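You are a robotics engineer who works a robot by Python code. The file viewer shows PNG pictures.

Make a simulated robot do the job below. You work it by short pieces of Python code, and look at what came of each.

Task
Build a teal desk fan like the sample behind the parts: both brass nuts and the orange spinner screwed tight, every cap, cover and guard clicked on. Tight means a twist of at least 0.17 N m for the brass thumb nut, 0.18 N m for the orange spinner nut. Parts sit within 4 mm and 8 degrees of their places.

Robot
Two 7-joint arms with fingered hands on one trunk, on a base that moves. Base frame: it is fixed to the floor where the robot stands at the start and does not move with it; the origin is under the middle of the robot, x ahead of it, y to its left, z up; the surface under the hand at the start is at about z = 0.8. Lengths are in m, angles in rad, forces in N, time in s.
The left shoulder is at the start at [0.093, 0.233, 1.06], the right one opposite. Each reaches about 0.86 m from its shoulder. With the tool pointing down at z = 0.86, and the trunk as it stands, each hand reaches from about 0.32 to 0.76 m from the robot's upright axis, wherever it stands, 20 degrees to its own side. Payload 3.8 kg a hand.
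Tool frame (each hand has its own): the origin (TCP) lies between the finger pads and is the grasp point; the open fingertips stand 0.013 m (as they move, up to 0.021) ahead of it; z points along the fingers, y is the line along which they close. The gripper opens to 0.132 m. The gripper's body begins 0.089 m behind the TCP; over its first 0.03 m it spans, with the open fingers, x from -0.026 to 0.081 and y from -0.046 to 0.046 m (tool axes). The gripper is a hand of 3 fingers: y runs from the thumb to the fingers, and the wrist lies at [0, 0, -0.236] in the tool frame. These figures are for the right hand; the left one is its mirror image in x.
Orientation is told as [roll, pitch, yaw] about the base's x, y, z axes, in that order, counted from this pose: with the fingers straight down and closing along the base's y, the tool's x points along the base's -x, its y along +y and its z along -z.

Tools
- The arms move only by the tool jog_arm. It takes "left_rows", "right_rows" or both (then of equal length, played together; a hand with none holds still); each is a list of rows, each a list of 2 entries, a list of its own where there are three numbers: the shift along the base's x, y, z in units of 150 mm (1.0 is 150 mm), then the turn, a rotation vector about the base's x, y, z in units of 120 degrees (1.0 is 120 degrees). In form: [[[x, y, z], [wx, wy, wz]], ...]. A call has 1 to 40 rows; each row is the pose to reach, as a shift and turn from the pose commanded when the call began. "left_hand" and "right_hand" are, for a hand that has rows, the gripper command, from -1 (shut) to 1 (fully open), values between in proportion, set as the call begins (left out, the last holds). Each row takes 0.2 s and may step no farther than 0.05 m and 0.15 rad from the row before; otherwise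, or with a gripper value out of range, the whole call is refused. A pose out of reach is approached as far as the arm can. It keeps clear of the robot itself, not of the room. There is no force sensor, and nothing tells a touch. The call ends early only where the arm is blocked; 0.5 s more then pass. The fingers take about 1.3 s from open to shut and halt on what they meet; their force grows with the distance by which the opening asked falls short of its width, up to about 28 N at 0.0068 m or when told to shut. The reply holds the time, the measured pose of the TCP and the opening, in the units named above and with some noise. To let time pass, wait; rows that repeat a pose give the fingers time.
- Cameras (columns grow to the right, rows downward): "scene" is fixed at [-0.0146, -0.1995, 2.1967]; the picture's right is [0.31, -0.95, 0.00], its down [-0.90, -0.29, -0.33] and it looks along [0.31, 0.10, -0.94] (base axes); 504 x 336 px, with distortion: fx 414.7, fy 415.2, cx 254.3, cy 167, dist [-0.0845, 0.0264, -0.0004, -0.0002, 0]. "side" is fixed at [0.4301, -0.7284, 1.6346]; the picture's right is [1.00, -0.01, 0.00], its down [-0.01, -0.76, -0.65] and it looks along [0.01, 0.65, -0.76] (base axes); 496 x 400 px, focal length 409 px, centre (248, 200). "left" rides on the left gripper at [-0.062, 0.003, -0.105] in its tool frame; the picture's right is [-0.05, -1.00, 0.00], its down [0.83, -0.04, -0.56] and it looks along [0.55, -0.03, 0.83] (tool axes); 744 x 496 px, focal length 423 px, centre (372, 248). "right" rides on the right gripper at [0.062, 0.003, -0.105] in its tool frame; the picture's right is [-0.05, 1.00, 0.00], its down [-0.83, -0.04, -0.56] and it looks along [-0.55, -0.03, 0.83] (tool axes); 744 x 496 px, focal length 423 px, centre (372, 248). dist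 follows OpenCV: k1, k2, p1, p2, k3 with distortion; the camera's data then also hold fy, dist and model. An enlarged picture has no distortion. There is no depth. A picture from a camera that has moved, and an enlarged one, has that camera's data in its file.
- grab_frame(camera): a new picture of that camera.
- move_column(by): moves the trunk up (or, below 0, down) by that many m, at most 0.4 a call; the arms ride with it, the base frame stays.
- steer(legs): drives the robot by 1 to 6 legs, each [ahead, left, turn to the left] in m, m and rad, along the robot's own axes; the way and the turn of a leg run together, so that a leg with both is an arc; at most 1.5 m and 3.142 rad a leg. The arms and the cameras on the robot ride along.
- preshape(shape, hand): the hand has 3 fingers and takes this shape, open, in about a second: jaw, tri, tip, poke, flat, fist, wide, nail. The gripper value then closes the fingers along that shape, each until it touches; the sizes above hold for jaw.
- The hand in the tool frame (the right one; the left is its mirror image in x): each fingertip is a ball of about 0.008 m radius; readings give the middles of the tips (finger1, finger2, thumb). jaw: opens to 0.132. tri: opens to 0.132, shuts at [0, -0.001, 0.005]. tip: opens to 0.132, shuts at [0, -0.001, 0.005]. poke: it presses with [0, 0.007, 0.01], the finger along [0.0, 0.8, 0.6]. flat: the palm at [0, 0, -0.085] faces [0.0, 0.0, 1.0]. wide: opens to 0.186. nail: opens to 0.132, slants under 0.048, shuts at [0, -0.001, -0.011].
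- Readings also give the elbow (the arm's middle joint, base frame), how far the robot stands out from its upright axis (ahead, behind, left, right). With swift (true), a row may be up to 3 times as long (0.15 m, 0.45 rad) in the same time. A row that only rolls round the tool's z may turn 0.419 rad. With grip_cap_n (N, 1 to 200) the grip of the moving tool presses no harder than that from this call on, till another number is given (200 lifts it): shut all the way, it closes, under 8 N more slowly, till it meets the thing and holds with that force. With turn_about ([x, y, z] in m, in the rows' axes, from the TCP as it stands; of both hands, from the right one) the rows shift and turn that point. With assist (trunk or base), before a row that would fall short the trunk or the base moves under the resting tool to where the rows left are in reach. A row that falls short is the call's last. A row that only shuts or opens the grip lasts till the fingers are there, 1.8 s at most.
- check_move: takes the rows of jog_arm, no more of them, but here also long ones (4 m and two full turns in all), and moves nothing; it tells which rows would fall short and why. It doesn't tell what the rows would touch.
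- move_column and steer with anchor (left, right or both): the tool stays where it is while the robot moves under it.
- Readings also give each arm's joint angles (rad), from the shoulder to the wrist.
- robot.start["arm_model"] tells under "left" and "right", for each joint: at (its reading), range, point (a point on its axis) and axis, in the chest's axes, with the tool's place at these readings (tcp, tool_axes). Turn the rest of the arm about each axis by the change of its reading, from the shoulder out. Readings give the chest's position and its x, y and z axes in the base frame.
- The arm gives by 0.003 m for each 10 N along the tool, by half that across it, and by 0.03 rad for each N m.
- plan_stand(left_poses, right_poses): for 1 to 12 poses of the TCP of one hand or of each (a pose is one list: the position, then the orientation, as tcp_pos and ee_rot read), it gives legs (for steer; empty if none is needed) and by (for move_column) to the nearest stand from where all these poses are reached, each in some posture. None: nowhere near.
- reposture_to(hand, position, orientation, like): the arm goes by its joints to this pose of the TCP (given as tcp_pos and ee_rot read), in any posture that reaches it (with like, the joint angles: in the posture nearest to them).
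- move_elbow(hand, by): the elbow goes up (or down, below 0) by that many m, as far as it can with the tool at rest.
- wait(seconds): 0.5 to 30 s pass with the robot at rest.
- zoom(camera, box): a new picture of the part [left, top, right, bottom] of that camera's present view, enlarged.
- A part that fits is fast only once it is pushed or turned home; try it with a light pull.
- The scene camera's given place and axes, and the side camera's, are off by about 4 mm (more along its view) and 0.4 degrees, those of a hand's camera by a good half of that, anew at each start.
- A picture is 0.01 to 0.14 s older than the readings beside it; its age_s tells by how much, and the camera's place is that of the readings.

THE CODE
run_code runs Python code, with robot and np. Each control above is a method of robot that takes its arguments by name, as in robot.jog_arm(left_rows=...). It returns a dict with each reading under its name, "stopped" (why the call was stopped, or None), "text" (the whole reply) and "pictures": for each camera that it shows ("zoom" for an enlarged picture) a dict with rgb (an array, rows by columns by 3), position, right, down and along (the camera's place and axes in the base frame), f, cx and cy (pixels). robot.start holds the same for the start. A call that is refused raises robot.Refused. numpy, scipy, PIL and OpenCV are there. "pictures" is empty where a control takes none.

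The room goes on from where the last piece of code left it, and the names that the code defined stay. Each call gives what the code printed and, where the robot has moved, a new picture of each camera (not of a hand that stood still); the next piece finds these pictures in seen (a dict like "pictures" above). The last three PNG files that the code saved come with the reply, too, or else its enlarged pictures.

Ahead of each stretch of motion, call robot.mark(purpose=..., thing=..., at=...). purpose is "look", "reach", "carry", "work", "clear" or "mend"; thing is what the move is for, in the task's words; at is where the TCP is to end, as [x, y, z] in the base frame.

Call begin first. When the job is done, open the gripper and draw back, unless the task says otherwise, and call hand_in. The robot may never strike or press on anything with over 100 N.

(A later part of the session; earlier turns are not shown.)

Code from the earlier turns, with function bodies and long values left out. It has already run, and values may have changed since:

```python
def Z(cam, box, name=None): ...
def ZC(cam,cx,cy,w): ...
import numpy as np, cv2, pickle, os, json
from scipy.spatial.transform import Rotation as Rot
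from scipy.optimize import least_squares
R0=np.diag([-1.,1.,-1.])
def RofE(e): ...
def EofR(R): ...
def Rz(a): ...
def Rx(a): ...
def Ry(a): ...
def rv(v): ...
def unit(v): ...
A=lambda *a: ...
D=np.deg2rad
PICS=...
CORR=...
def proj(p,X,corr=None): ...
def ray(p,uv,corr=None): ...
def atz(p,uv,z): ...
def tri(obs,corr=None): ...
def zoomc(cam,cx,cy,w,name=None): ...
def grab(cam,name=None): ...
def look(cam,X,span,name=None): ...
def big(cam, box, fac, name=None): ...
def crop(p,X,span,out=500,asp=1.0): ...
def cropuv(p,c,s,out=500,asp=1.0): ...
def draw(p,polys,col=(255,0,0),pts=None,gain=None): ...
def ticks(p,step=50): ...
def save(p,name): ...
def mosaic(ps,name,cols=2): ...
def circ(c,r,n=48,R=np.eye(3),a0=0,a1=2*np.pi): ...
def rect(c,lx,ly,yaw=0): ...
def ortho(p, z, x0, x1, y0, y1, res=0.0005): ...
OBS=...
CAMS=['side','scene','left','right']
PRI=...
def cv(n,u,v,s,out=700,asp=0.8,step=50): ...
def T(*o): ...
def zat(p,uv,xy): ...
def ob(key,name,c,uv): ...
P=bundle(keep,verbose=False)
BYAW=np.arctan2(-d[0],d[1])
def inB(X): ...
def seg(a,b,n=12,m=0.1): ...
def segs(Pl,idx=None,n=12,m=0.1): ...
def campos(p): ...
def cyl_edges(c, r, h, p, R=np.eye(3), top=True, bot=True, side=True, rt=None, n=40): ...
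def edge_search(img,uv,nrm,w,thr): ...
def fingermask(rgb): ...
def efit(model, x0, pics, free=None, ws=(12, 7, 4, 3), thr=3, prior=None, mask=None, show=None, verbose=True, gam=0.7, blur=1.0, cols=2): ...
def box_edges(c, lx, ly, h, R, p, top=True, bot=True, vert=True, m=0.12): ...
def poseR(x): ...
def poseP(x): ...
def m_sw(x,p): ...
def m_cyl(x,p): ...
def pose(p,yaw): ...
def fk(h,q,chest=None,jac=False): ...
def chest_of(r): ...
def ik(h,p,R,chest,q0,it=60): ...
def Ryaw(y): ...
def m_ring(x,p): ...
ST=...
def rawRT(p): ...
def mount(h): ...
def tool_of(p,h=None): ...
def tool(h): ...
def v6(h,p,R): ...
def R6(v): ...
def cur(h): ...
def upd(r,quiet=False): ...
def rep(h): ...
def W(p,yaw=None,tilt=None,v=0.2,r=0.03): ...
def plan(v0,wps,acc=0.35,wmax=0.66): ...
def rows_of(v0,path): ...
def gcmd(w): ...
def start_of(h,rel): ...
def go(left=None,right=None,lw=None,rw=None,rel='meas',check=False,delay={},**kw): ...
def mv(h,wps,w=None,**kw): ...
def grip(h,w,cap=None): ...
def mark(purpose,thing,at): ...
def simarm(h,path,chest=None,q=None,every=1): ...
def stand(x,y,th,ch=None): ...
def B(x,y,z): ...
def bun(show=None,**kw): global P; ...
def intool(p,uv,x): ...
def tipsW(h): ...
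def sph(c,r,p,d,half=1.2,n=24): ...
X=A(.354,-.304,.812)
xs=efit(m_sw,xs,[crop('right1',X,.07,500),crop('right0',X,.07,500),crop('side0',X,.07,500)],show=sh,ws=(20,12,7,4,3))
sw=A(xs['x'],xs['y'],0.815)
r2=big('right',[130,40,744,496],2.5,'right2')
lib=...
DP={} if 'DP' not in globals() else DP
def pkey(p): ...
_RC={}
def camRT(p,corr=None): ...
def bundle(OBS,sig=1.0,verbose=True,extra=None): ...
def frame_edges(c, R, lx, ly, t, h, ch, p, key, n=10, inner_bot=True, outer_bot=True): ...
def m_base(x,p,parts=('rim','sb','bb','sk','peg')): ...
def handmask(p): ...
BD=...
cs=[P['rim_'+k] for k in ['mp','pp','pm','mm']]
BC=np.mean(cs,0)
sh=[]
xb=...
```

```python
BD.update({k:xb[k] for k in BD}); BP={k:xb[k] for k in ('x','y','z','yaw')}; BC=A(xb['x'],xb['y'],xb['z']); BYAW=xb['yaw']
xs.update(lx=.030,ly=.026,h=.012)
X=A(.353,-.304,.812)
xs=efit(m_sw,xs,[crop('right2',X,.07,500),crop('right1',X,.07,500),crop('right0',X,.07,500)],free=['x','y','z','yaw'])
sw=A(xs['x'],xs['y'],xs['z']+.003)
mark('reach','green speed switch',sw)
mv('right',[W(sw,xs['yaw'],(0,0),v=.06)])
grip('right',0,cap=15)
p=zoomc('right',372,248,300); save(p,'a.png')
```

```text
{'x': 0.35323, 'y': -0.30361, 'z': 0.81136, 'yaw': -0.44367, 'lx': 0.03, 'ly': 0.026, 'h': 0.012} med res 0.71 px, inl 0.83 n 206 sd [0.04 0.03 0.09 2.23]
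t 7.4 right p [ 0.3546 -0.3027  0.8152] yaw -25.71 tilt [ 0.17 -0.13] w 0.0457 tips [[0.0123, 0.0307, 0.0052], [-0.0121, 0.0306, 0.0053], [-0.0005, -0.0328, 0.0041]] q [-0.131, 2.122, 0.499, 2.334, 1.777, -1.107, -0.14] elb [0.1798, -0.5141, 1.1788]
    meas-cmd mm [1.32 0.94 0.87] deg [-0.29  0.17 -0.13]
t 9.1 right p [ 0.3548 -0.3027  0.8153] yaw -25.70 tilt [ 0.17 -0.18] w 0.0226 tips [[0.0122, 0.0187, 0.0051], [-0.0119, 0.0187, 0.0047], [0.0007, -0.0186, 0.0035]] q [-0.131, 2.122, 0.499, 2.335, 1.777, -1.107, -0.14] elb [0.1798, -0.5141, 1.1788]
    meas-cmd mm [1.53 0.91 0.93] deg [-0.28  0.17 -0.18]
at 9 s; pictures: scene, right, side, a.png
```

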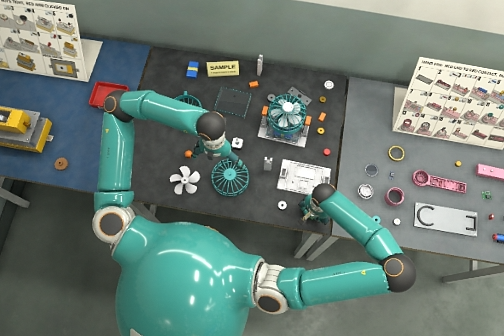

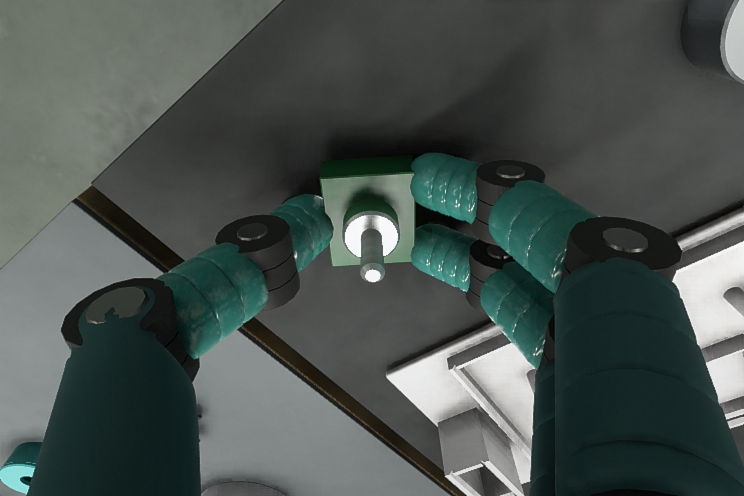

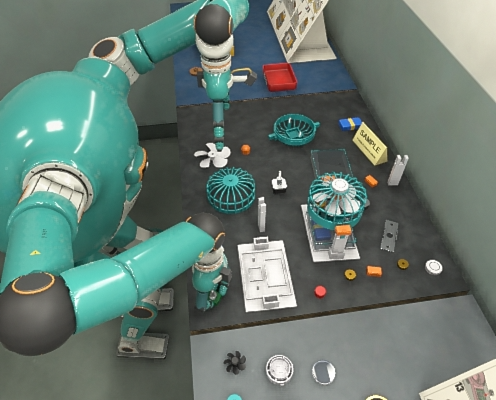

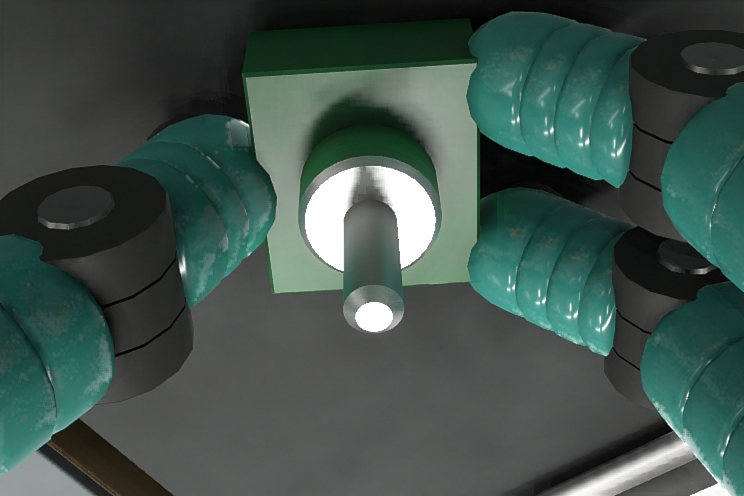

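```python
lib=r'''
def tool_raw(p,h):
    Rm,tm=mount(h); Rc,tc=rawRT(p); R=Rc@Rm.T; return tc-R@tm,R
def tool_of(p,h=None):
    h=h or p['cam']; Rm,tm=MNT[h]; Rc,tc=rawRT(p); d=DP.get(pkey(dict(p,cam=h)))
    if d is not None: tc=tc+Rc@d[:3]; Rc=Rc@rv(d[3:])
    R=Rc@Rm.T; return tc-R@tm,R
def meas(h):
    r=ST['r']; return 0.5*(v6(h,*tool_raw(ST['cam'][h],h))+v6(h,np.array(r[h+'_tcp_pos']),RofE(r[h+'_ee_rot'])))
def setest(h,v):
    ST.setdefault('est',{})[h]=v.copy(); Rm,tm=MNT[h]; Rc,tc=rawRT(ST['cam'][h]); R=R6(v)
    DP[pkey(dict(ST['cam'][h],cam=h))]=np.r_[Rc.T@(v[:3]+R@tm-tc),Rot.from_matrix(Rc.T@R@Rm).as_rotvec()]
def cur(h): return ST['est'][h].copy()
def tool(h): v=cur(h); return v[:3],R6(v)
def upd(r,moved={},contact=False):
    ST['r']=r; ST['log'].append({k:v for k,v in r.items() if k!='pictures'})
    for h in ('left','right'):
        c=r['pictures'].get(h) or robot.grab_frame(camera=h)['pictures'][h]
        ST['cam'][h]=dict(c,rgb=None)
        if moved.get(h,0)>0.004: ST['pairs'][h].append((np.array(r[h+'_tcp_pos']),RofE(r[h+'_ee_rot']),ST['cam'][h]))
        m=meas(h); e=m-ST['cmd'][h]; ST.setdefault('err',{})[h]=e
        bigerr=np.linalg.norm(e[:3])>0.0028 or np.linalg.norm(e[3:])>0.02
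        con=contact is True or contact==h or (h not in moved and ST.get('con',{}).get(h))
        ST.setdefault('con',{})[h]=bool(con)
        if moved.get(h)=='reset' or (moved.get(h,0)>100): ST['cmd'][h]=m; setest(h,m)
        elif con or bigerr: setest(h,m)
        else:
            d=moved.get(h,0); al=0 if d<0.002 else min(0.6,0.2+d*2.5)
            ST['cmd'][h]=ST['cmd'][h]+al*e*A(1,1,1,1,1,1); setest(h,ST['cmd'][h])
        ST['yaw'][h]=ST['est'][h][3]
    if r['stopped']: print('STOPPED',r['stopped'])
    return r
def rep(h):
    r=ST['r']; v=cur(h); e=ST['err'][h]
    print('t %.1f'%r['t'],h,'p',v[:3],'yaw %.2f tilt'%np.degrees(v[3]),np.round(np.degrees(v[4:]),2),'| meas-cmd mm',np.round(e[:3]*1000,1),'deg',np.round(np.degrees(e[3:]),2),'| w',r[h+'_width'],'tips',r[h+'_fingertips'],'q',r[h+'_joint angles'])
def go(left=None,right=None,lw=None,rw=None,check=False,delay={},contact=False,rel=None,**kw):
    paths={};v0={}
    for h,w in (('left',left),('right',right)):
        if w is None: continue
        v0[h]=ST['cmd'][h].copy()
        paths[h]=w if isinstance(w,np.ndarray) else (plan(v0[h],w) if len(w) else v0[h][None])
        if delay.get(h): paths[h]=np.vstack([np.tile(v0[h],(delay[h],1)),paths[h]])
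    n=max(len(p) for p in paths.values()); a={}
    for h in paths:
        paths[h]=np.vstack([paths[h],np.tile(paths[h][-1],(n-len(paths[h]),1))]); a[h+'_rows']=rows_of(v0[h],paths[h])
    if check:
        print(n,'rows:',robot.check_move(**a)['text']); return paths
    if lw is not None: a['left_hand']=gcmd(lw)
    if rw is not None: a['right_hand']=gcmd(rw)
    r=robot.jog_arm(**a,**kw); moved={}
    for h in paths:
        d=paths[h][-1]-v0[h]; moved[h]=np.linalg.norm(d[:3])+0.1*np.linalg.norm(d[3:])
        ST['cmd'][h]=paths[h][-1].copy(); ST['yaw'][h]=paths[h][-1][3]
    upd(r,moved,contact)
    for h in paths: rep(h)
    return r
def grip(h,w,cap=None,contact=False):
    return mv(h,[],w,contact=contact,**({'grip_cap_n':cap} if cap else {}))
def to_tool(x,p):
    tp,R=tool_of(p); return R.T@(poseP(x)-tp),R.T@poseR(x)
def from_tool(g,v,**kw):
    R=R6(v); c=v[:3]+R@g[0]; Q=R@g[1]; z=Q[:,2]; ax=np.cross([0,0,1.],z); s=np.linalg.norm(ax); t=ax/max(s,1e-12)*np.arctan2(s,z[2]); Q2=rv(t).T@Q
    return dict(x=c[0],y=c[1],z=c[2],yaw=np.arctan2(Q2[1,0],Q2[0,0]),rx=t[0],ry=t[1],**kw)
def tool_for(h,g,c,Q,near=None):
    R=Q@g[1].T; v=v6(h,np.asarray(c)-R@g[0],R)
    if near is not None: v[3]+=2*np.pi*np.round((near-v[3])/(2*np.pi))
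    return v
def WV(v,dz=0,**kw): return W(v[:3]+A(0,0,dz),v[3],v[4:],**kw)
def pg(g): print('in hand mm',np.round(g[0]*1000,2),'axis tilt deg',np.round(np.degrees(g[1][:2,2]),2),'x-axis',np.round(g[1][:,0],4))
'''
open('lib7.py','w').write(lib)
m3=cur('right'); mL=cur('left')
MNT={h:mount(h) for h in ('left','right')}; print(MNT['right'][1])
exec(lib)
lib=open('lib7.py').read().replace("if moved.get(h)=='reset' or (moved.get(h,0)>100)","if moved.get(h,0)>100"); open('lib7.py','w').write(lib); exec(lib)
ST['cmd']['right']=m3-A(.0003,.0005,.0005,0,0.002,-0.002); setest('right',ST['cmd']['right'])
ST['cmd']['left']=meas('left'); ST['est']['left']=ST['cmd']['left'].copy()
def m_sw2(x,p):
    R=poseR(x); c=poseP(x); o=box_edges(c,.030,.026,.012,R,p)
    o+=cyl_edges(c+R[:,2]*x.get('hs',.0254),.003,.016,p,R,top=False,bot=False)+[circ(c+R[:,2]*x.get('hs',.0254),.0018,16,R)]
    return o
p=look('right',cur('right')[:3],.07)
x=efit(m_sw2,dict(xs,x=xs['x']+.001,y=xs['y']+.001,rx=0,ry=0,hs=.0258),[p],free=['x','y','z','yaw','rx','ry'],ws=(25,15,8,4,3),show='a.png',mask=None)
G=to_tool(x,p); pg(G)
```

```text
[ 0.0621  0.0033 -0.1046]
{'x': 0.35553, 'y': -0.30224, 'z': 0.81014, 'yaw': -0.42389, 'lx': 0.03, 'ly': 0.026, 'h': 0.012, 'rx': -0.02657, 'ry': 0.01499, 'hs': 0.0258} med res 0.58 px, inl 0.78 n 89 sd [0.09 0.07 0.17 3.45 2.02 2.6 ]
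in hand mm [-0.54  1.32  4.66] axis tilt deg [-0.15  1.82] x-axis [-0.9997  0.0247  0.0033]
at 9 s; pictures: a.png
```

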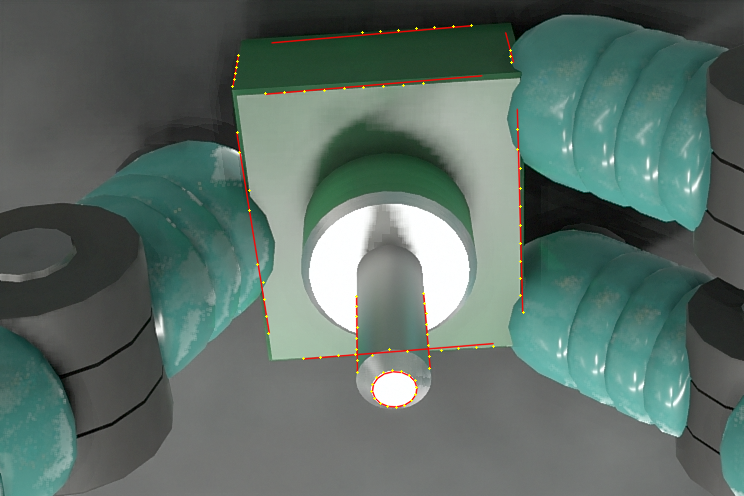

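```python
def hm2(p,lo=80,k=9):
    h=cv2.cvtColor(cv2.GaussianBlur(p['rgb'],(0,0),1.5),cv2.COLOR_RGB2HSV); m=((h[...,0]>lo)&(h[...,0]<102)&(h[...,1]>70)).astype(np.uint8)
    return cv2.dilate(cv2.morphologyEx(m,cv2.MORPH_OPEN,np.ones((5,5))),np.ones((k,k)))>0
def m_sw2(x,p):
    R=poseR(x); c=poseP(x); o=box_edges(c,.030,.026,x['h'],R,p,m=.04)
    o+=cyl_edges(c+R[:,2]*(x['hs']-.0012),.003,.014,p,R,top=False,bot=False)+[circ(c+R[:,2]*x['hs'],x['r2'],16,R)]
    return o
sh=[]
X=A(.353,-.304,.82)
x0=efit(m_sw2,dict(xs,hs=.0258,r2=.0018),[crop('right2',X,.06,600),crop('right1',X,.06,600),crop('right0',X,.06,600)],free=['x','y','z','yaw','h','hs','r2'],show=sh,ws=(12,7,4,3))
x=efit(m_sw2,dict(x,h=x0['h'],hs=x0['hs'],r2=x0['r2']),[p],free=['x','y','z','yaw','rx','ry'],ws=(12,8,4,3),show=sh,mask=hm2)
G=to_tool(x,p); pg(G); mosaic(sh,'a.png')
```

```text
{'x': 0.35299, 'y': -0.30372, 'z': 0.81167, 'yaw': -0.44459, 'lx': 0.03, 'ly': 0.026, 'h': 0.01122, 'hs': 0.02572, 'r2': 0.00184} med res 0.69 px, inl 0.86 n 320 sd [0.02 0.02 0.06 1.4  0.11 0.07 0.02]
{'x': 0.35591, 'y': -0.30238, 'z': 0.80972, 'yaw': -0.44275, 'lx': 0.03, 'ly': 0.026, 'h': 0.01122, 'rx': -0.02422, 'ry': 0.01115, 'hs': 0.02572, 'r2': 0.00184} med res 0.35 px, inl 0.87 n 69 sd [0.08 0.05 0.15 3.44 2.02 1.9 ]
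in hand mm [-0.94  1.36  5.07] axis tilt deg [-0.01  1.61] x-axis [-1.      0.0059  0.0003]
at 9 s; pictures: a.png
```

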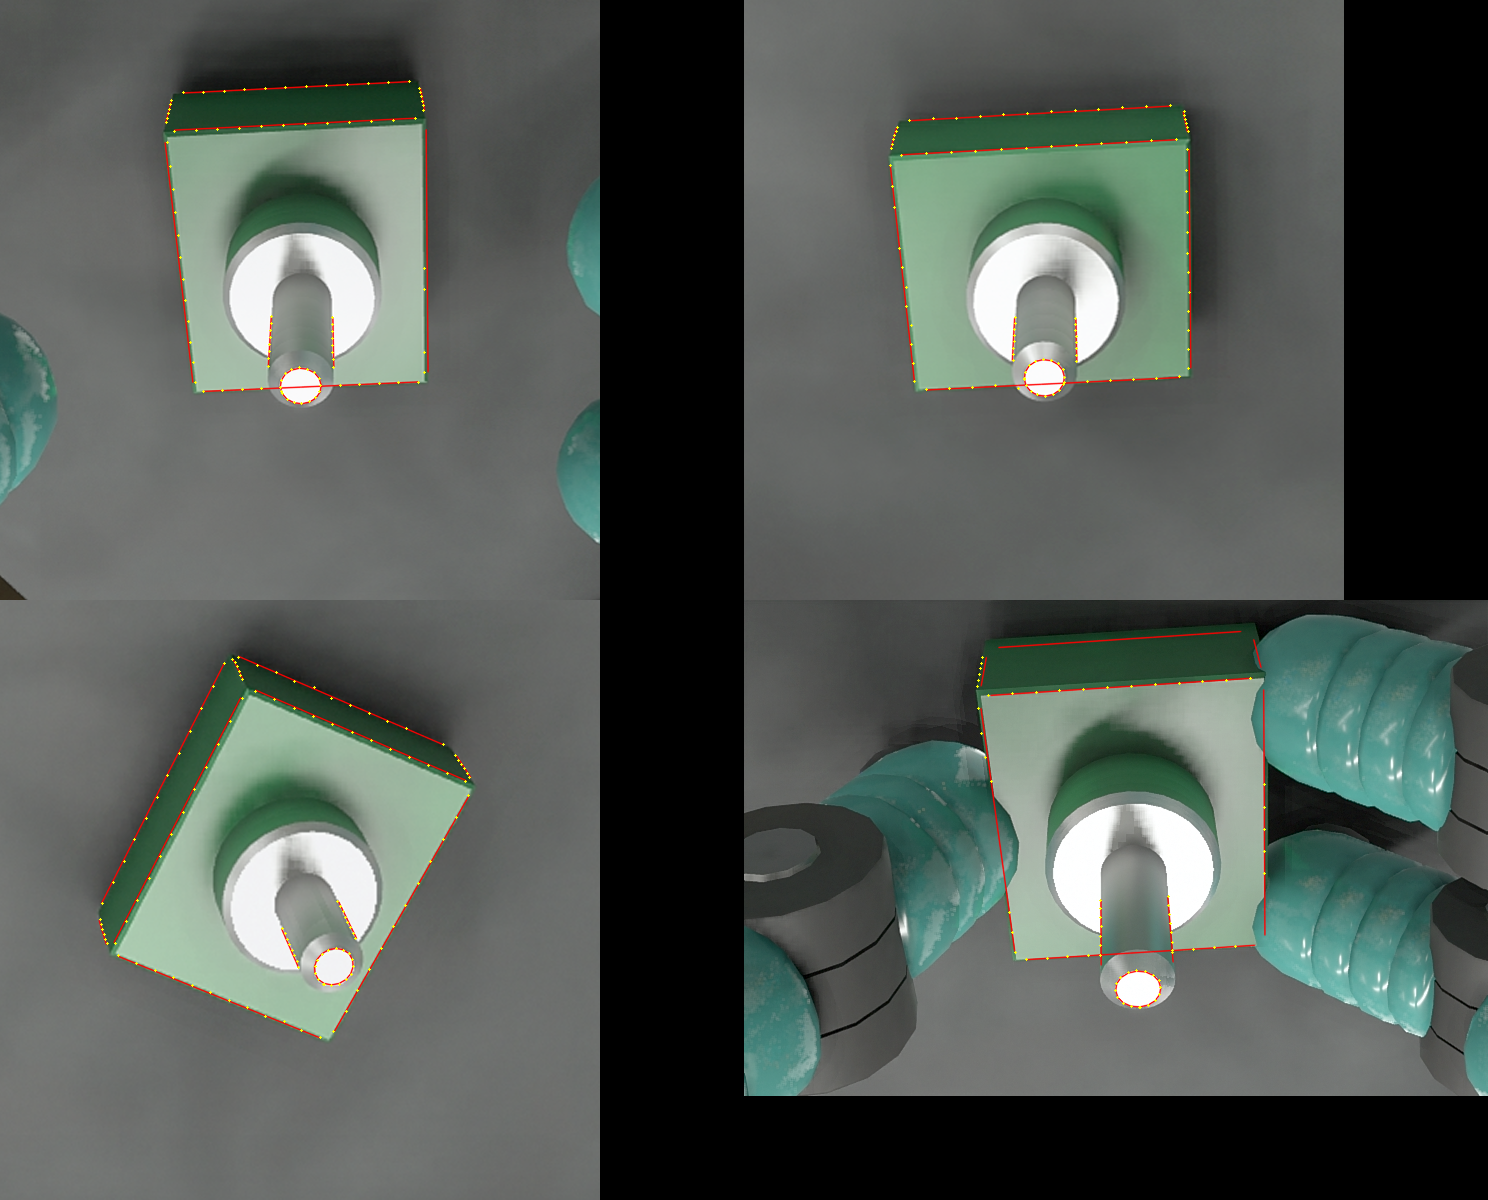

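```python
x=efit(m_sw2,dict(x,z=.8120,h=.0115),[p],free=['x','y','yaw','rx','ry'],ws=(8,4,3),mask=hm2); G=to_tool(x,p); pg(G)
v=tool_for('right',G,B(-.023,0,.8320),Rz(BYAW-np.pi/2)); print(v)
mark('carry','green speed switch',v)
c=cur('right')
mv('right',[W(c[:3]+A(0,0,.05),v=.1),WV(v,.025),WV(v,v=.08)])
r3=big('right',[200,100,560,400],3,'right3'); save(ticks(r3,100),'a.png')
```

```text
{'x': 0.35629, 'y': -0.30256, 'z': 0.812, 'yaw': -0.40836, 'lx': 0.03, 'ly': 0.026, 'h': 0.0115, 'rx': -0.01992, 'ry': 0.0316, 'hs': 0.02572, 'r2': 0.00184} med res 0.61 px, inl 0.81 n 37 sd [0.07 0.06 5.37 3.27 3.95]
in hand mm [-1.36  1.36  2.8 ] axis tilt deg [-1.17  1.89] x-axis [-0.999   0.0399  0.0217]
[ 0.447  -0.2418  0.8347 -1.5021 -0.0181 -0.0344]
Traceback (most recent call last):
  File "code30", line 6, in <module>
    mv('right',[W(c[:3]+A(0,0,.05),v=.1),WV(v,.025),WV(v,v=.08)])
                                                    ~~^^^^^^^^^
TypeError: WV() got multiple values for argument 'v'
at 9 s; pictures: none, as the robot has not moved
```

```python
def WV(u,dz=0,**kw): return W(u[:3]+A(0,0,dz),u[3],u[4:],**kw)
open('lib7.py','a').write("def WV(u,dz=0,**kw): return W(u[:3]+A(0,0,dz),u[3],u[4:],**kw)\n")
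G=(A(-.0012,.0013,.0028),Rx(D(1.6))@R0)
pg(G)
v=tool_for('right',G,B(-.023,0,.8320),Rz(BYAW-np.pi/2)); print(v)
mark('carry','green speed switch',v)
c=cur('right')
mv('right',[W(c[:3]+A(0,0,.05),v=.1),WV(v,.025),WV(v,v=.08)])
r3=big('right',[200,100,560,400],3,'right3'); save(ticks(r3,100),'a.png')
```

```text
in hand mm [-1.2  1.3  2.8] axis tilt deg [0.  1.6] x-axis [-1.  0.  0.]
[ 0.447  -0.2421  0.8348 -1.4618  0.003  -0.0278]
t 12.1 right p [ 0.4475 -0.2426  0.8351] yaw -83.79 tilt [ 0.14 -1.62] | meas-cmd mm [ 0.7 -0.8  0.5] deg [-0.06 -0.05 -0.05] | w 0.022 tips [[0.0122, 0.0187, 0.0051], [-0.0119, 0.0187, 0.0047], [0.0007, -0.0186, 0.0035]] q [-0.426, 2.447, 0.827, 2.007, 1.958, -1.047, 0.829]
at 12 s; pictures: scene, right, side, a.png
```

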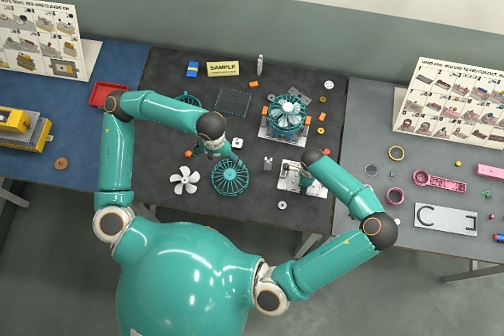

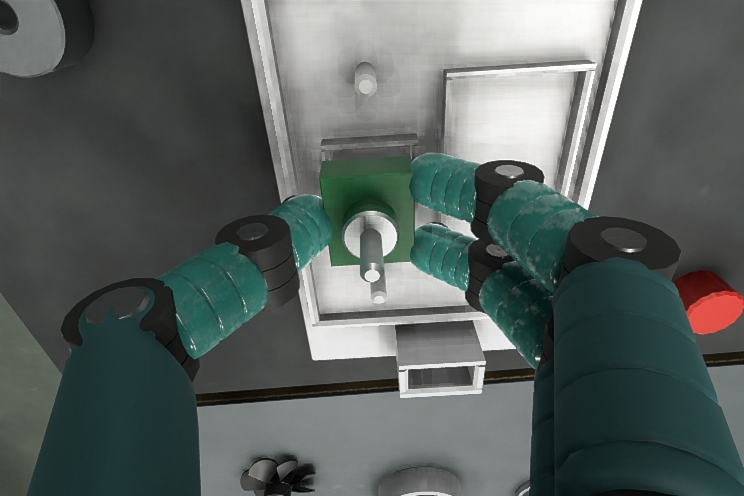

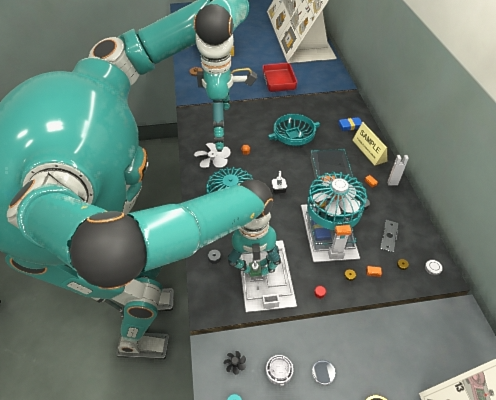

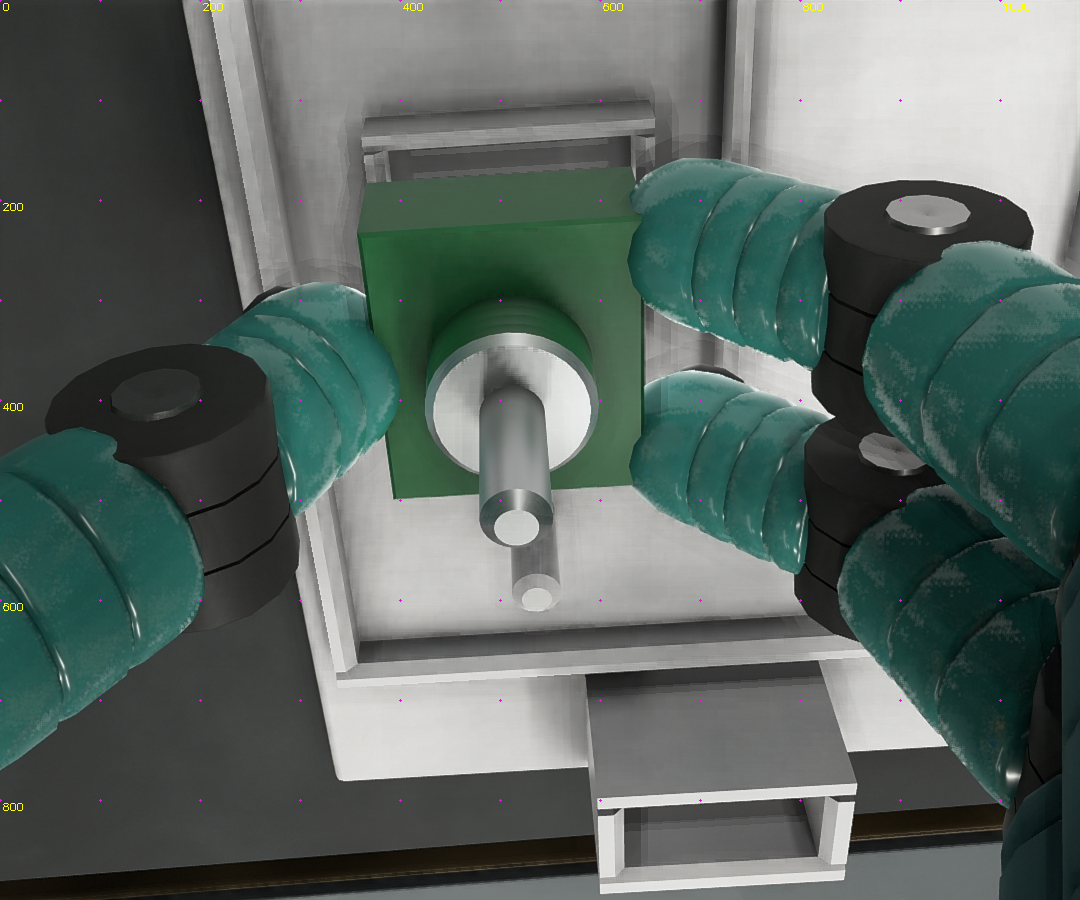

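```python
def fit_base(p,parts=('rim','sb','bb','sk','peg'),free=('x','y','z','yaw'),show=None,mask=handmask,ws=(10,6,4,3),x0=None):
    return efit(lambda x,p:m_base(x,p,parts),dict(x0 or BP),p if isinstance(p,list) else [p],free=list(free),ws=ws,mask=mask,show=show,gam=1.3,thr=2,prior=dict(z=.002))
def gmask(p):
    h=cv2.cvtColor(cv2.GaussianBlur(p['rgb'],(0,0),1.5),cv2.COLOR_RGB2HSV); m=((h[...,1]>60)|(h[...,2]<60)).astype(np.uint8)
    return cv2.dilate(cv2.morphologyEx(m,cv2.MORPH_OPEN,np.ones((7,7))),np.ones((13,13)))>0
sh=[]
pb=big('right',[190,20,650,420],2)
xb=fit_base(pb,show=sh,mask=gmask); print(np.array([xb[k]-BP[k] for k in BP])*1000)
def m_sw3(x,p):
    R=poseR(x); c=poseP(x); o=box_edges(c-R[:,2]*.0004,.030,.026,.0116,R,p,m=.04)
    o+=cyl_edges(c+R[:,2]*(.0256-.0012),.003,.014,p,R,top=False,bot=False)+[circ(c+R[:,2]*.0256,.00184,16,R)]
    return o
p=crop('right3',cur('right')[:3],.06,800)
x=efit(m_sw3,from_tool(G,cur('right')),[p],ws=(20,12,8,4,3),show=sh,mask=hm2); G2=to_tool(x,p); pg(G2)
ps=look('side',poseP(x),.07); sh.append(draw(ps,m_sw3(x,ps)))
mosaic(sh,'a.png')
```

```text
{'x': 0.47303, 'y': -0.24067, 'z': 0.80412, 'yaw': 0.11067} med res 0.24 px, inl 0.90 n 241 sd [0.02 0.03 0.05 0.53]
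[ 1.6145 -0.042  -0.1594  1.7063]
{'x': 0.44878, 'y': -0.24186, 'z': 0.83245, 'yaw': -1.45929, 'rx': -0.00771, 'ry': -0.00111} med res 0.33 px, inl 0.80 n 85 sd [0.02 0.07 0.12 2.08 1.5  1.35]
in hand mm [0.58 1.3  2.67] axis tilt deg [0.41 1.61] x-axis [-1.      0.0034 -0.0071]
at 12 s; pictures: a.png
```

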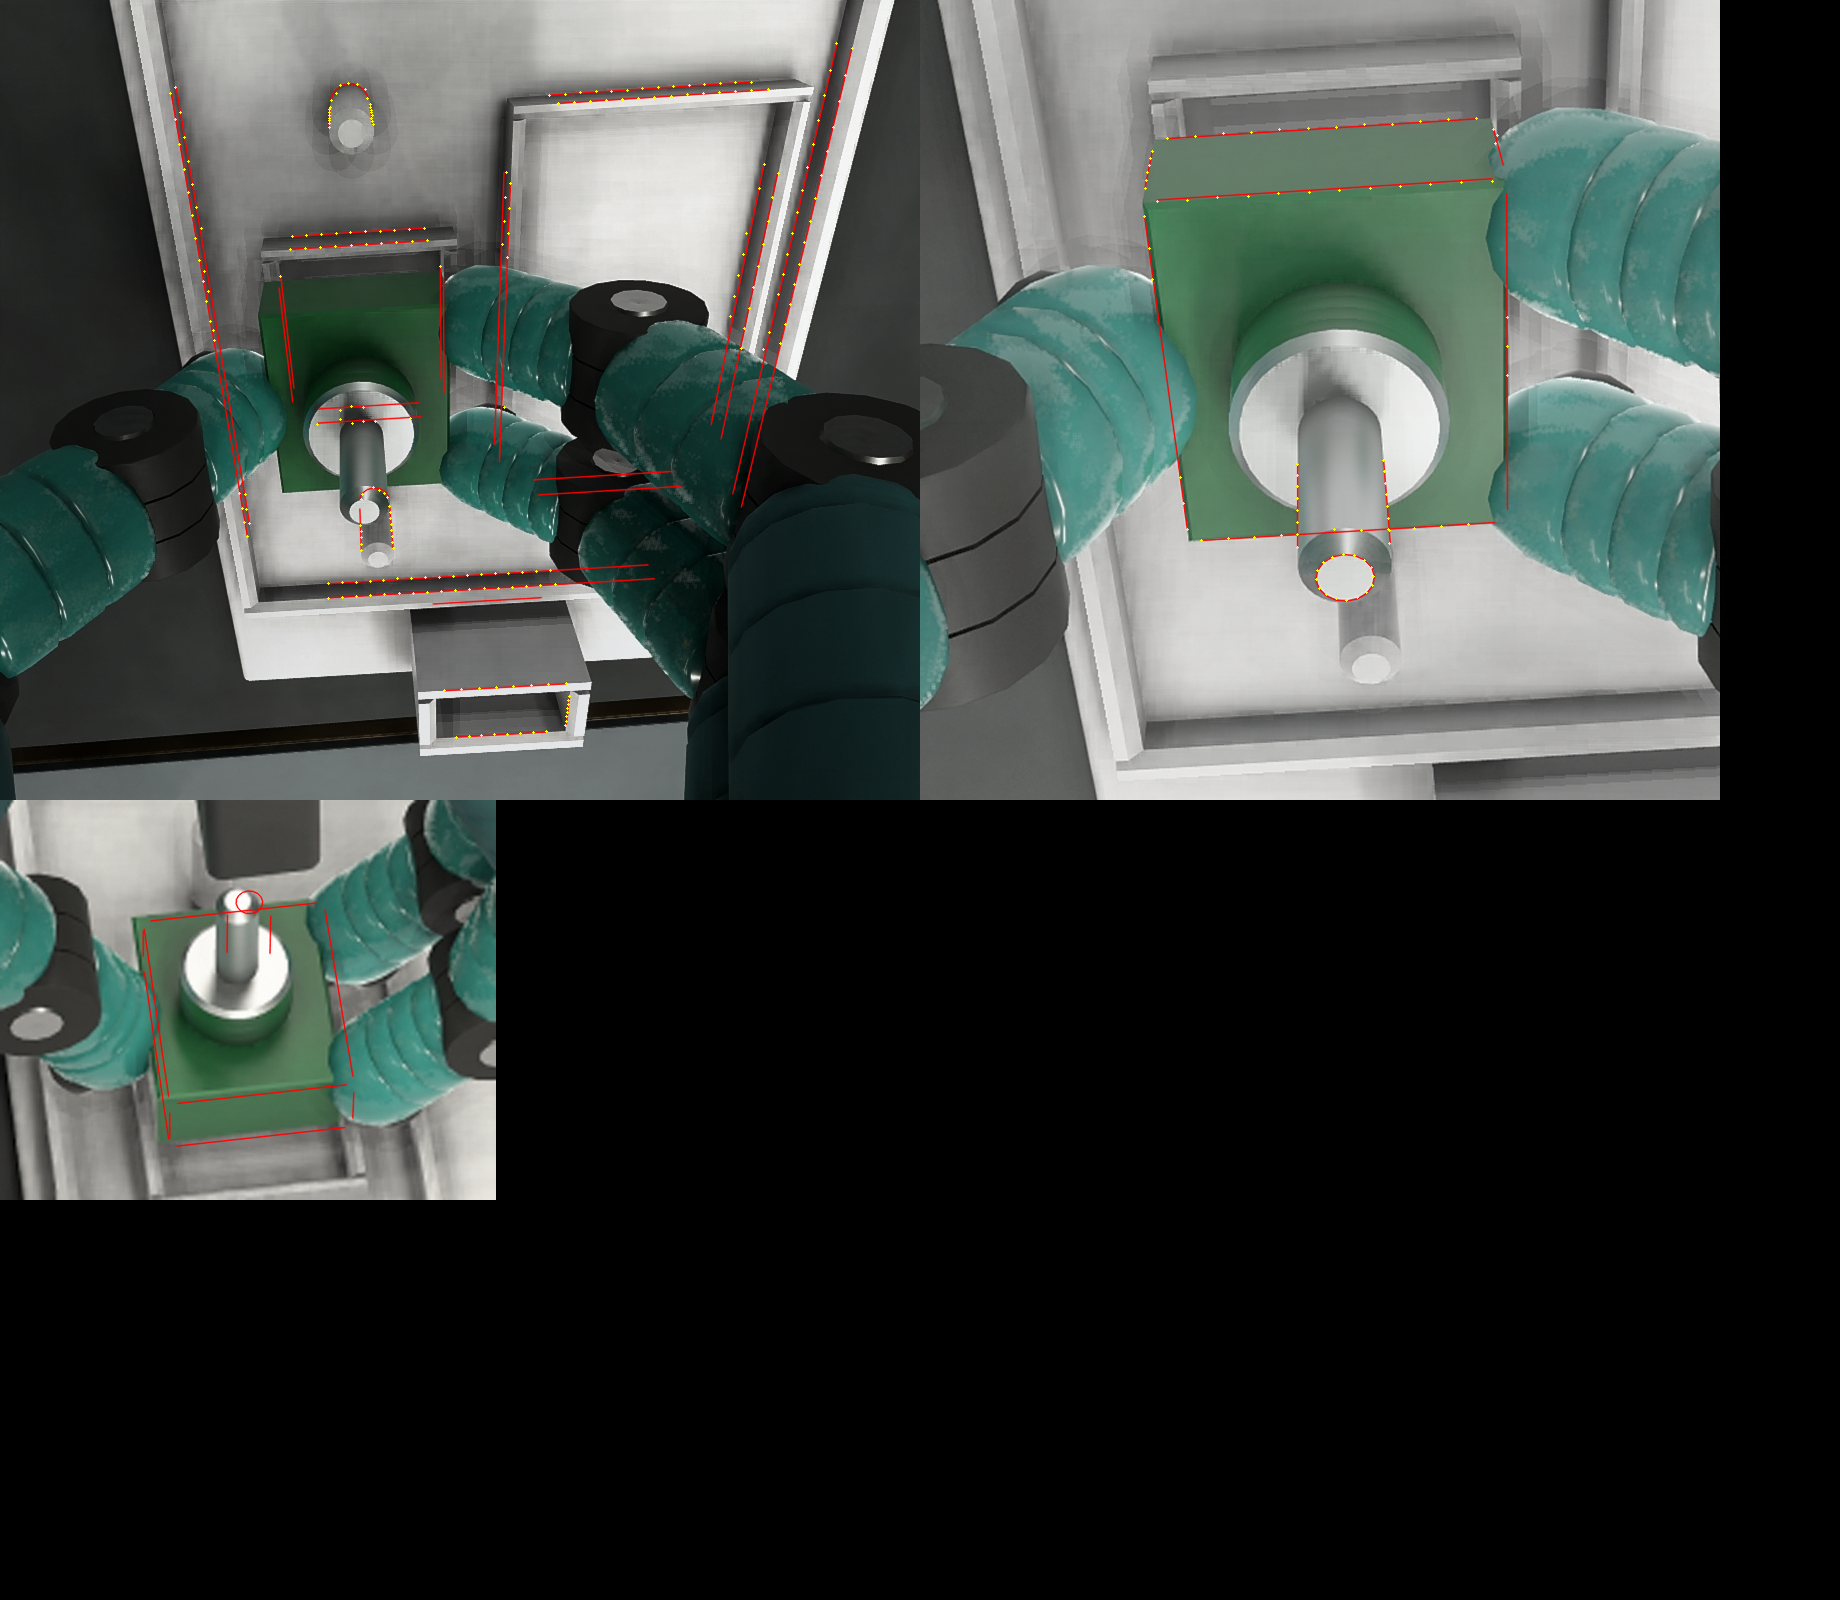

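```python
def Bx(xb,a,b,z): return A(xb['x'],xb['y'],xb['z']+z)+Rz(xb['yaw'])@A(a,b,0)
G=G2
v=tool_for('right',G,Bx(xb,-.023,0,.012+.0034),Rz(xb['yaw']-np.pi/2)); print(v,cur('right'))
mark('carry','green speed switch',v)
mv('right',[WV(v,.008,v=.03,r=.002),WV(v,v=.02)])
save(look('right',cur('right')[:3],.07),'a.png')
```

```text
[ 0.4489 -0.2439  0.8221 -1.4634  0.0102 -0.0272] [ 0.4475 -0.2426  0.8351 -1.4624  0.0025 -0.0283]
t 13.2 right p [ 0.4485 -0.2438  0.8224] yaw -83.81 tilt [ 0.6  -1.55] | meas-cmd mm [-1.3  0.6  1.2] deg [0.16 0.08 0.02] | w 0.0221 tips [[0.0122, 0.0187, 0.0051], [-0.0119, 0.0187, 0.0047], [0.0007, -0.0186, 0.0035]] q [-0.452, 2.452, 0.817, 2.004, 1.944, -1.011, 0.824]
at 13 s; pictures: scene, right, side, a.png
```

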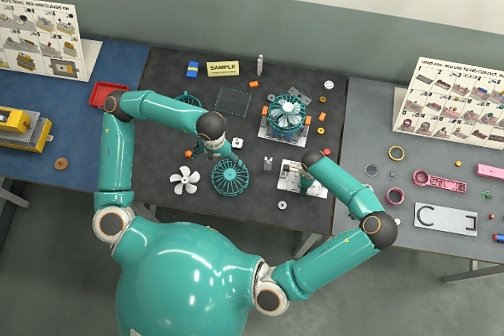

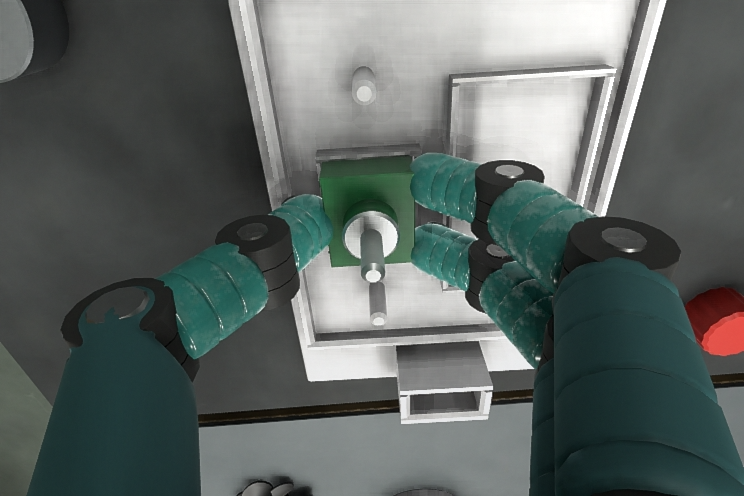

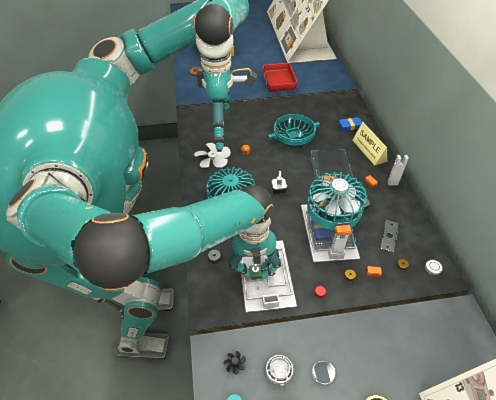

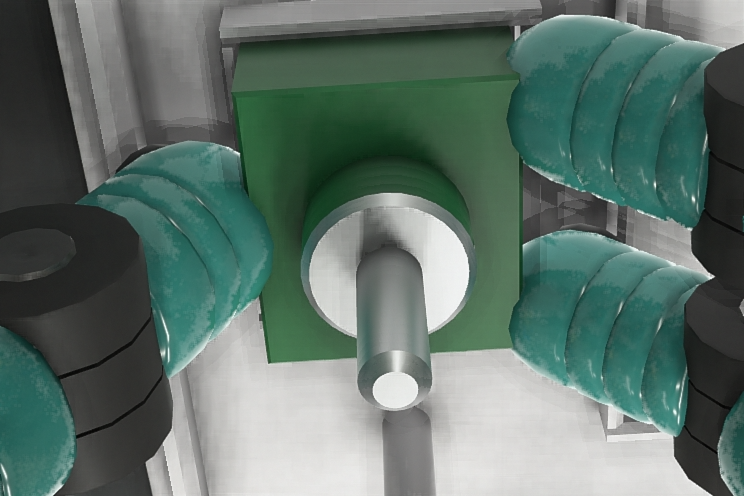

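```python
mark('clear','green speed switch',cur('right'))
grip('right',0.031)
sh=[]
pb=big('right',[190,20,650,420],2)
xb=fit_base(pb,show=sh,mask=gmask); print(np.array([xb[k]-BP[k] for k in BP])*1000)
p=look('right',cur('right')[:3],.07)
c=Bx(xb,-.023,0,.012)
x=efit(m_sw3,dict(x=c[0],y=c[1],z=c[2],yaw=xb['yaw']-np.pi/2,rx=0,ry=0),[p],ws=(20,12,8,4,3),show=sh,mask=hm2); print((poseP(x)-c)*1000)
mosaic(sh,'a.png')
```

```text
t 14.5 right p [ 0.4485 -0.2438  0.8224] yaw -83.81 tilt [ 0.6  -1.55] | meas-cmd mm [-0.3 -0.3 -0.3] deg [0.13 0.04 0.02] | w 0.0314 tips [[0.0112, 0.022, 0.0044], [-0.012, 0.0224, 0.0039], [-0.0005, -0.0222, 0.0028]] q [-0.454, 2.452, 0.815, 2.004, 1.944, -1.009, 0.826]
{'x': 0.47063, 'y': -0.24119, 'z': 0.80427, 'yaw': 0.10947} med res 0.36 px, inl 0.76 n 224 sd [0.03 0.03 0.05 0.71]
[-0.7799 -0.5655 -0.0035  0.505 ]
{'x': 0.44893, 'y': -0.24282, 'z': 0.82031, 'yaw': -1.44884, 'rx': -0.02628, 'ry': -0.03051} med res 0.21 px, inl 0.83 n 52 sd [0.05 0.12 0.27 2.86 2.77 3.19]
[1.1649 0.8879 4.0371]
at 14 s; pictures: scene, right, side, a.png
```

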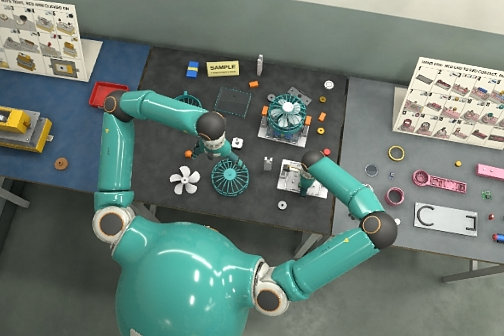

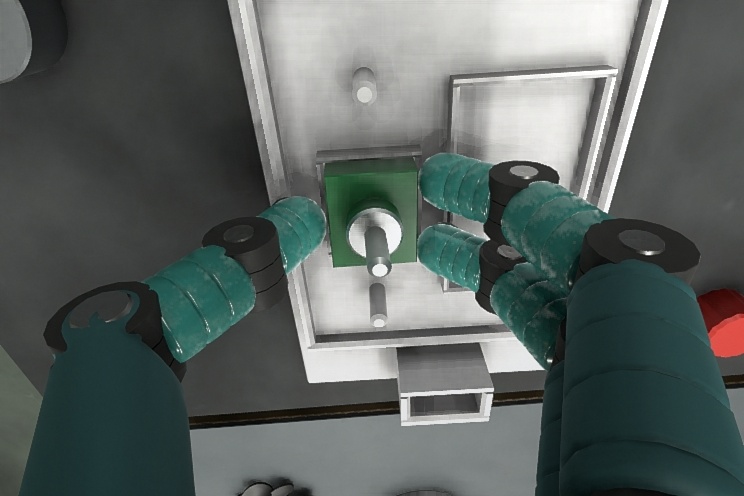

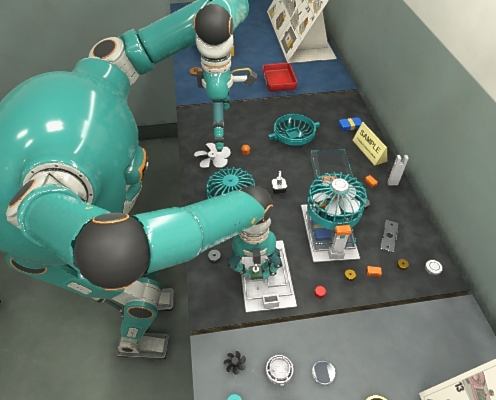

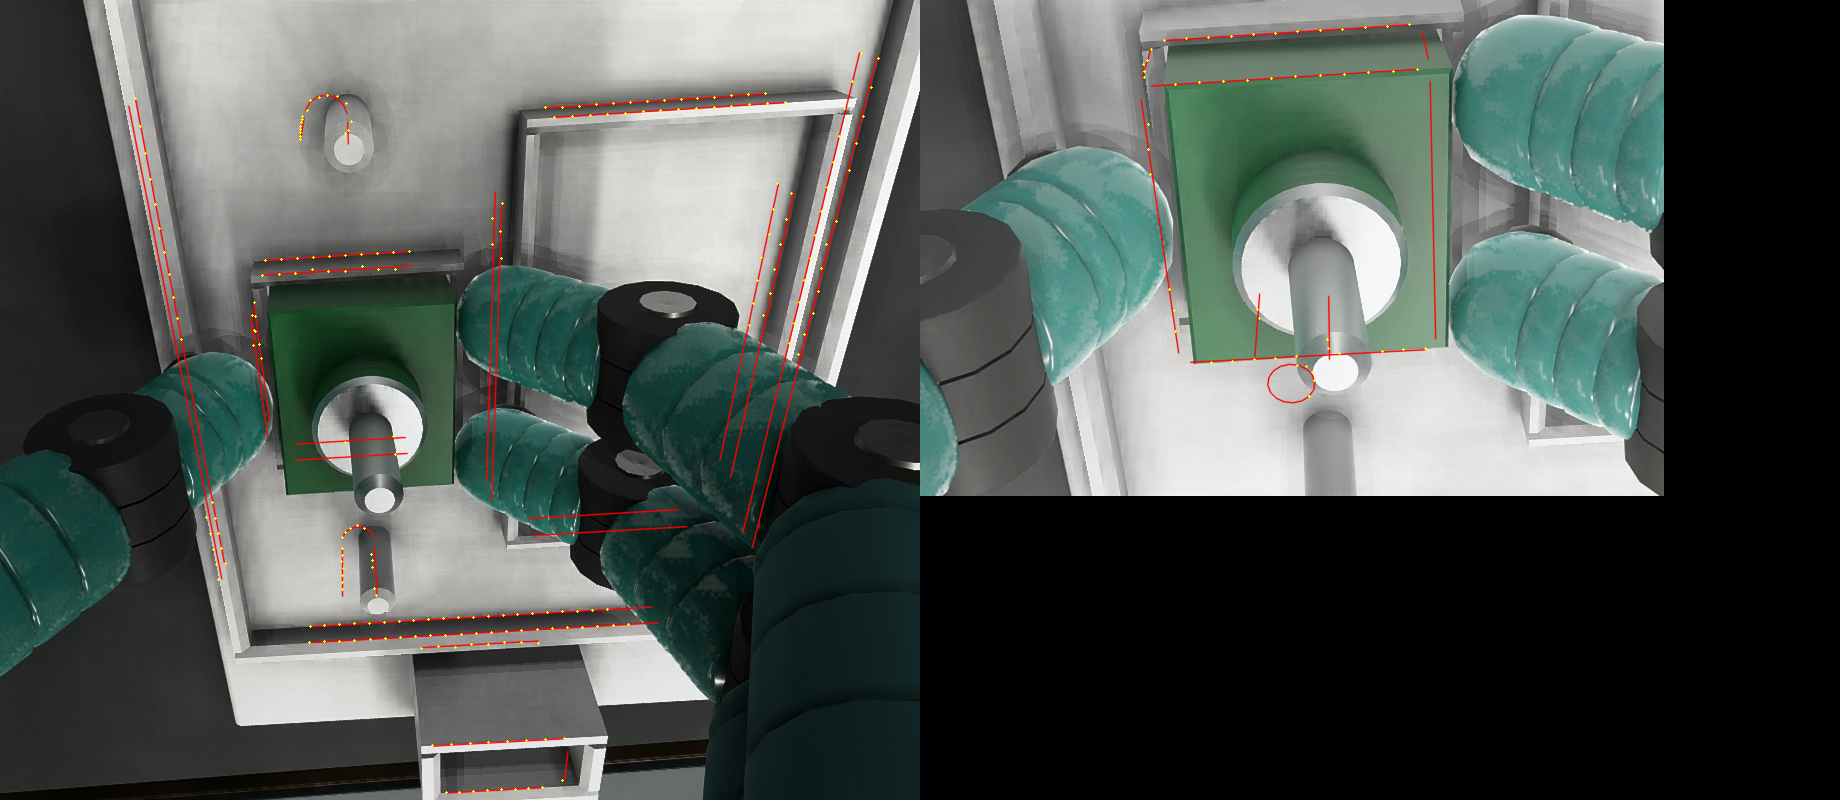

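```python
lib=r'''
def coarse(model,x0,pics,grid,mask=None,gam=1.0,blur=1.5,cap=12):
    import itertools
    pre=[]
    for p in pics:
        img=cv2.GaussianBlur((255*(p['rgb']/255.)**gam).astype(np.float32),(0,0),blur)
        gx=cv2.Sobel(img,cv2.CV_32F,1,0)/8; gy=cv2.Sobel(img,cv2.CV_32F,0,1)/8
        if mask: mk=mask(p); gx[mk]=0; gy[mk]=0
        p['_vis']={}; model(x0,p); pre.append((gx,gy))
    best=(-1,None); keys=list(grid); tr=[k for k in keys if k in 'xyz']; ot=[k for k in keys if k not in 'xyz']
    T=np.array(list(itertools.product(*[grid.get(k,[0.]) for k in 'xyz'])))
    for vals in itertools.product(*[grid[k] for k in ot]):
        x=dict(x0); x.update({k:x0[k]+v for k,v in zip(ot,vals)}); sc=np.zeros(len(T))
        for p,(gx,gy) in zip(pics,pre):
            M=model(x,p); L=[proj(p,Q) for Q in M]; tg=np.concatenate([np.gradient(l,axis=0) for l in L]); tg/=np.maximum(np.linalg.norm(tg,axis=1,keepdims=True),1e-9)
            uv=(proj(p,np.concatenate(M)[None]+T[:,None])-0.5).astype(np.float32)
            a=cv2.remap(gx,uv[...,0],uv[...,1],cv2.INTER_LINEAR); b=cv2.remap(gy,uv[...,0],uv[...,1],cv2.INTER_LINEAR)
            g=np.linalg.norm(-a*tg[None,:,1,None]+b*tg[None,:,0,None],axis=-1); sc+=np.minimum(g,cap).sum(1)
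        i=np.argmax(sc)
        if sc[i]>best[0]:
            y=dict(x); y.update({k:x[k]+T[i,j] for j,k in enumerate('xyz')}); best=(sc[i],y)
    return best[1]
def gr(a,s): return np.arange(-a,a+1e-9,s)
def fit_base(p,parts=('rim','sb','bb','sk','peg'),free=('x','y','z','yaw'),show=None,mask=None,ws=(6,4,3),x0=None,rng=.004,yr=0):
    ps=p if isinstance(p,list) else [p]; m=lambda x,p:m_base(x,p,parts); mask=mask or gmask
    g=dict(x=gr(rng,.0004),y=gr(rng,.0004),z=gr(.001,.001))
    if yr: g['yaw']=gr(yr,.01)
    x=coarse(m,dict(x0 or BP),ps,g,mask,gam=1.3)
    x=efit(m,x,ps,free=list(free),ws=ws,mask=mask,show=show,gam=1.3,thr=2,prior=dict(z=.002))
    print('  base - BP mm',np.round(np.array([x[k]-BP[k] for k in BP])*1000,2)); return x
'''
open('lib8.py','w').write(lib); exec(lib)
sh=[]
xb=fit_base(pb,show=sh)
c=Bx(xb,-.023,0,.012)
x=coarse(m_sw3,dict(x=c[0],y=c[1],z=c[2]+.003,yaw=xb['yaw']-np.pi/2,rx=0,ry=0.03),[p],dict(x=gr(.003,.0003),y=gr(.003,.0003),z=gr(.003,.001),rx=gr(.06,.03),ry=gr(.06,.03)),hm2)
x=efit(m_sw3,x,[p],ws=(12,8,4,3),show=sh,mask=hm2); print((poseP(x)-c)*1000)
mosaic(sh,'a.png')
save(look('side',c,.07),'b.png')
```

```text
{'x': 0.47356, 'y': -0.24091, 'z': 0.80417, 'yaw': 0.1101} med res 0.26 px, inl 0.95 n 245 sd [0.02 0.03 0.04 0.48]
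  base - BP mm [ 2.15 -0.29 -0.1   1.13]
{'x': 0.45078, 'y': -0.243, 'z': 0.81945, 'yaw': -1.47937, 'rx': -0.05413, 'ry': 0.03301} med res 0.51 px, inl 0.83 n 103 sd [0.03 0.1  0.15 2.9  1.81 1.63]
[0.0812 0.4412 3.2778]
at 14 s; pictures: a.png, b.png
```

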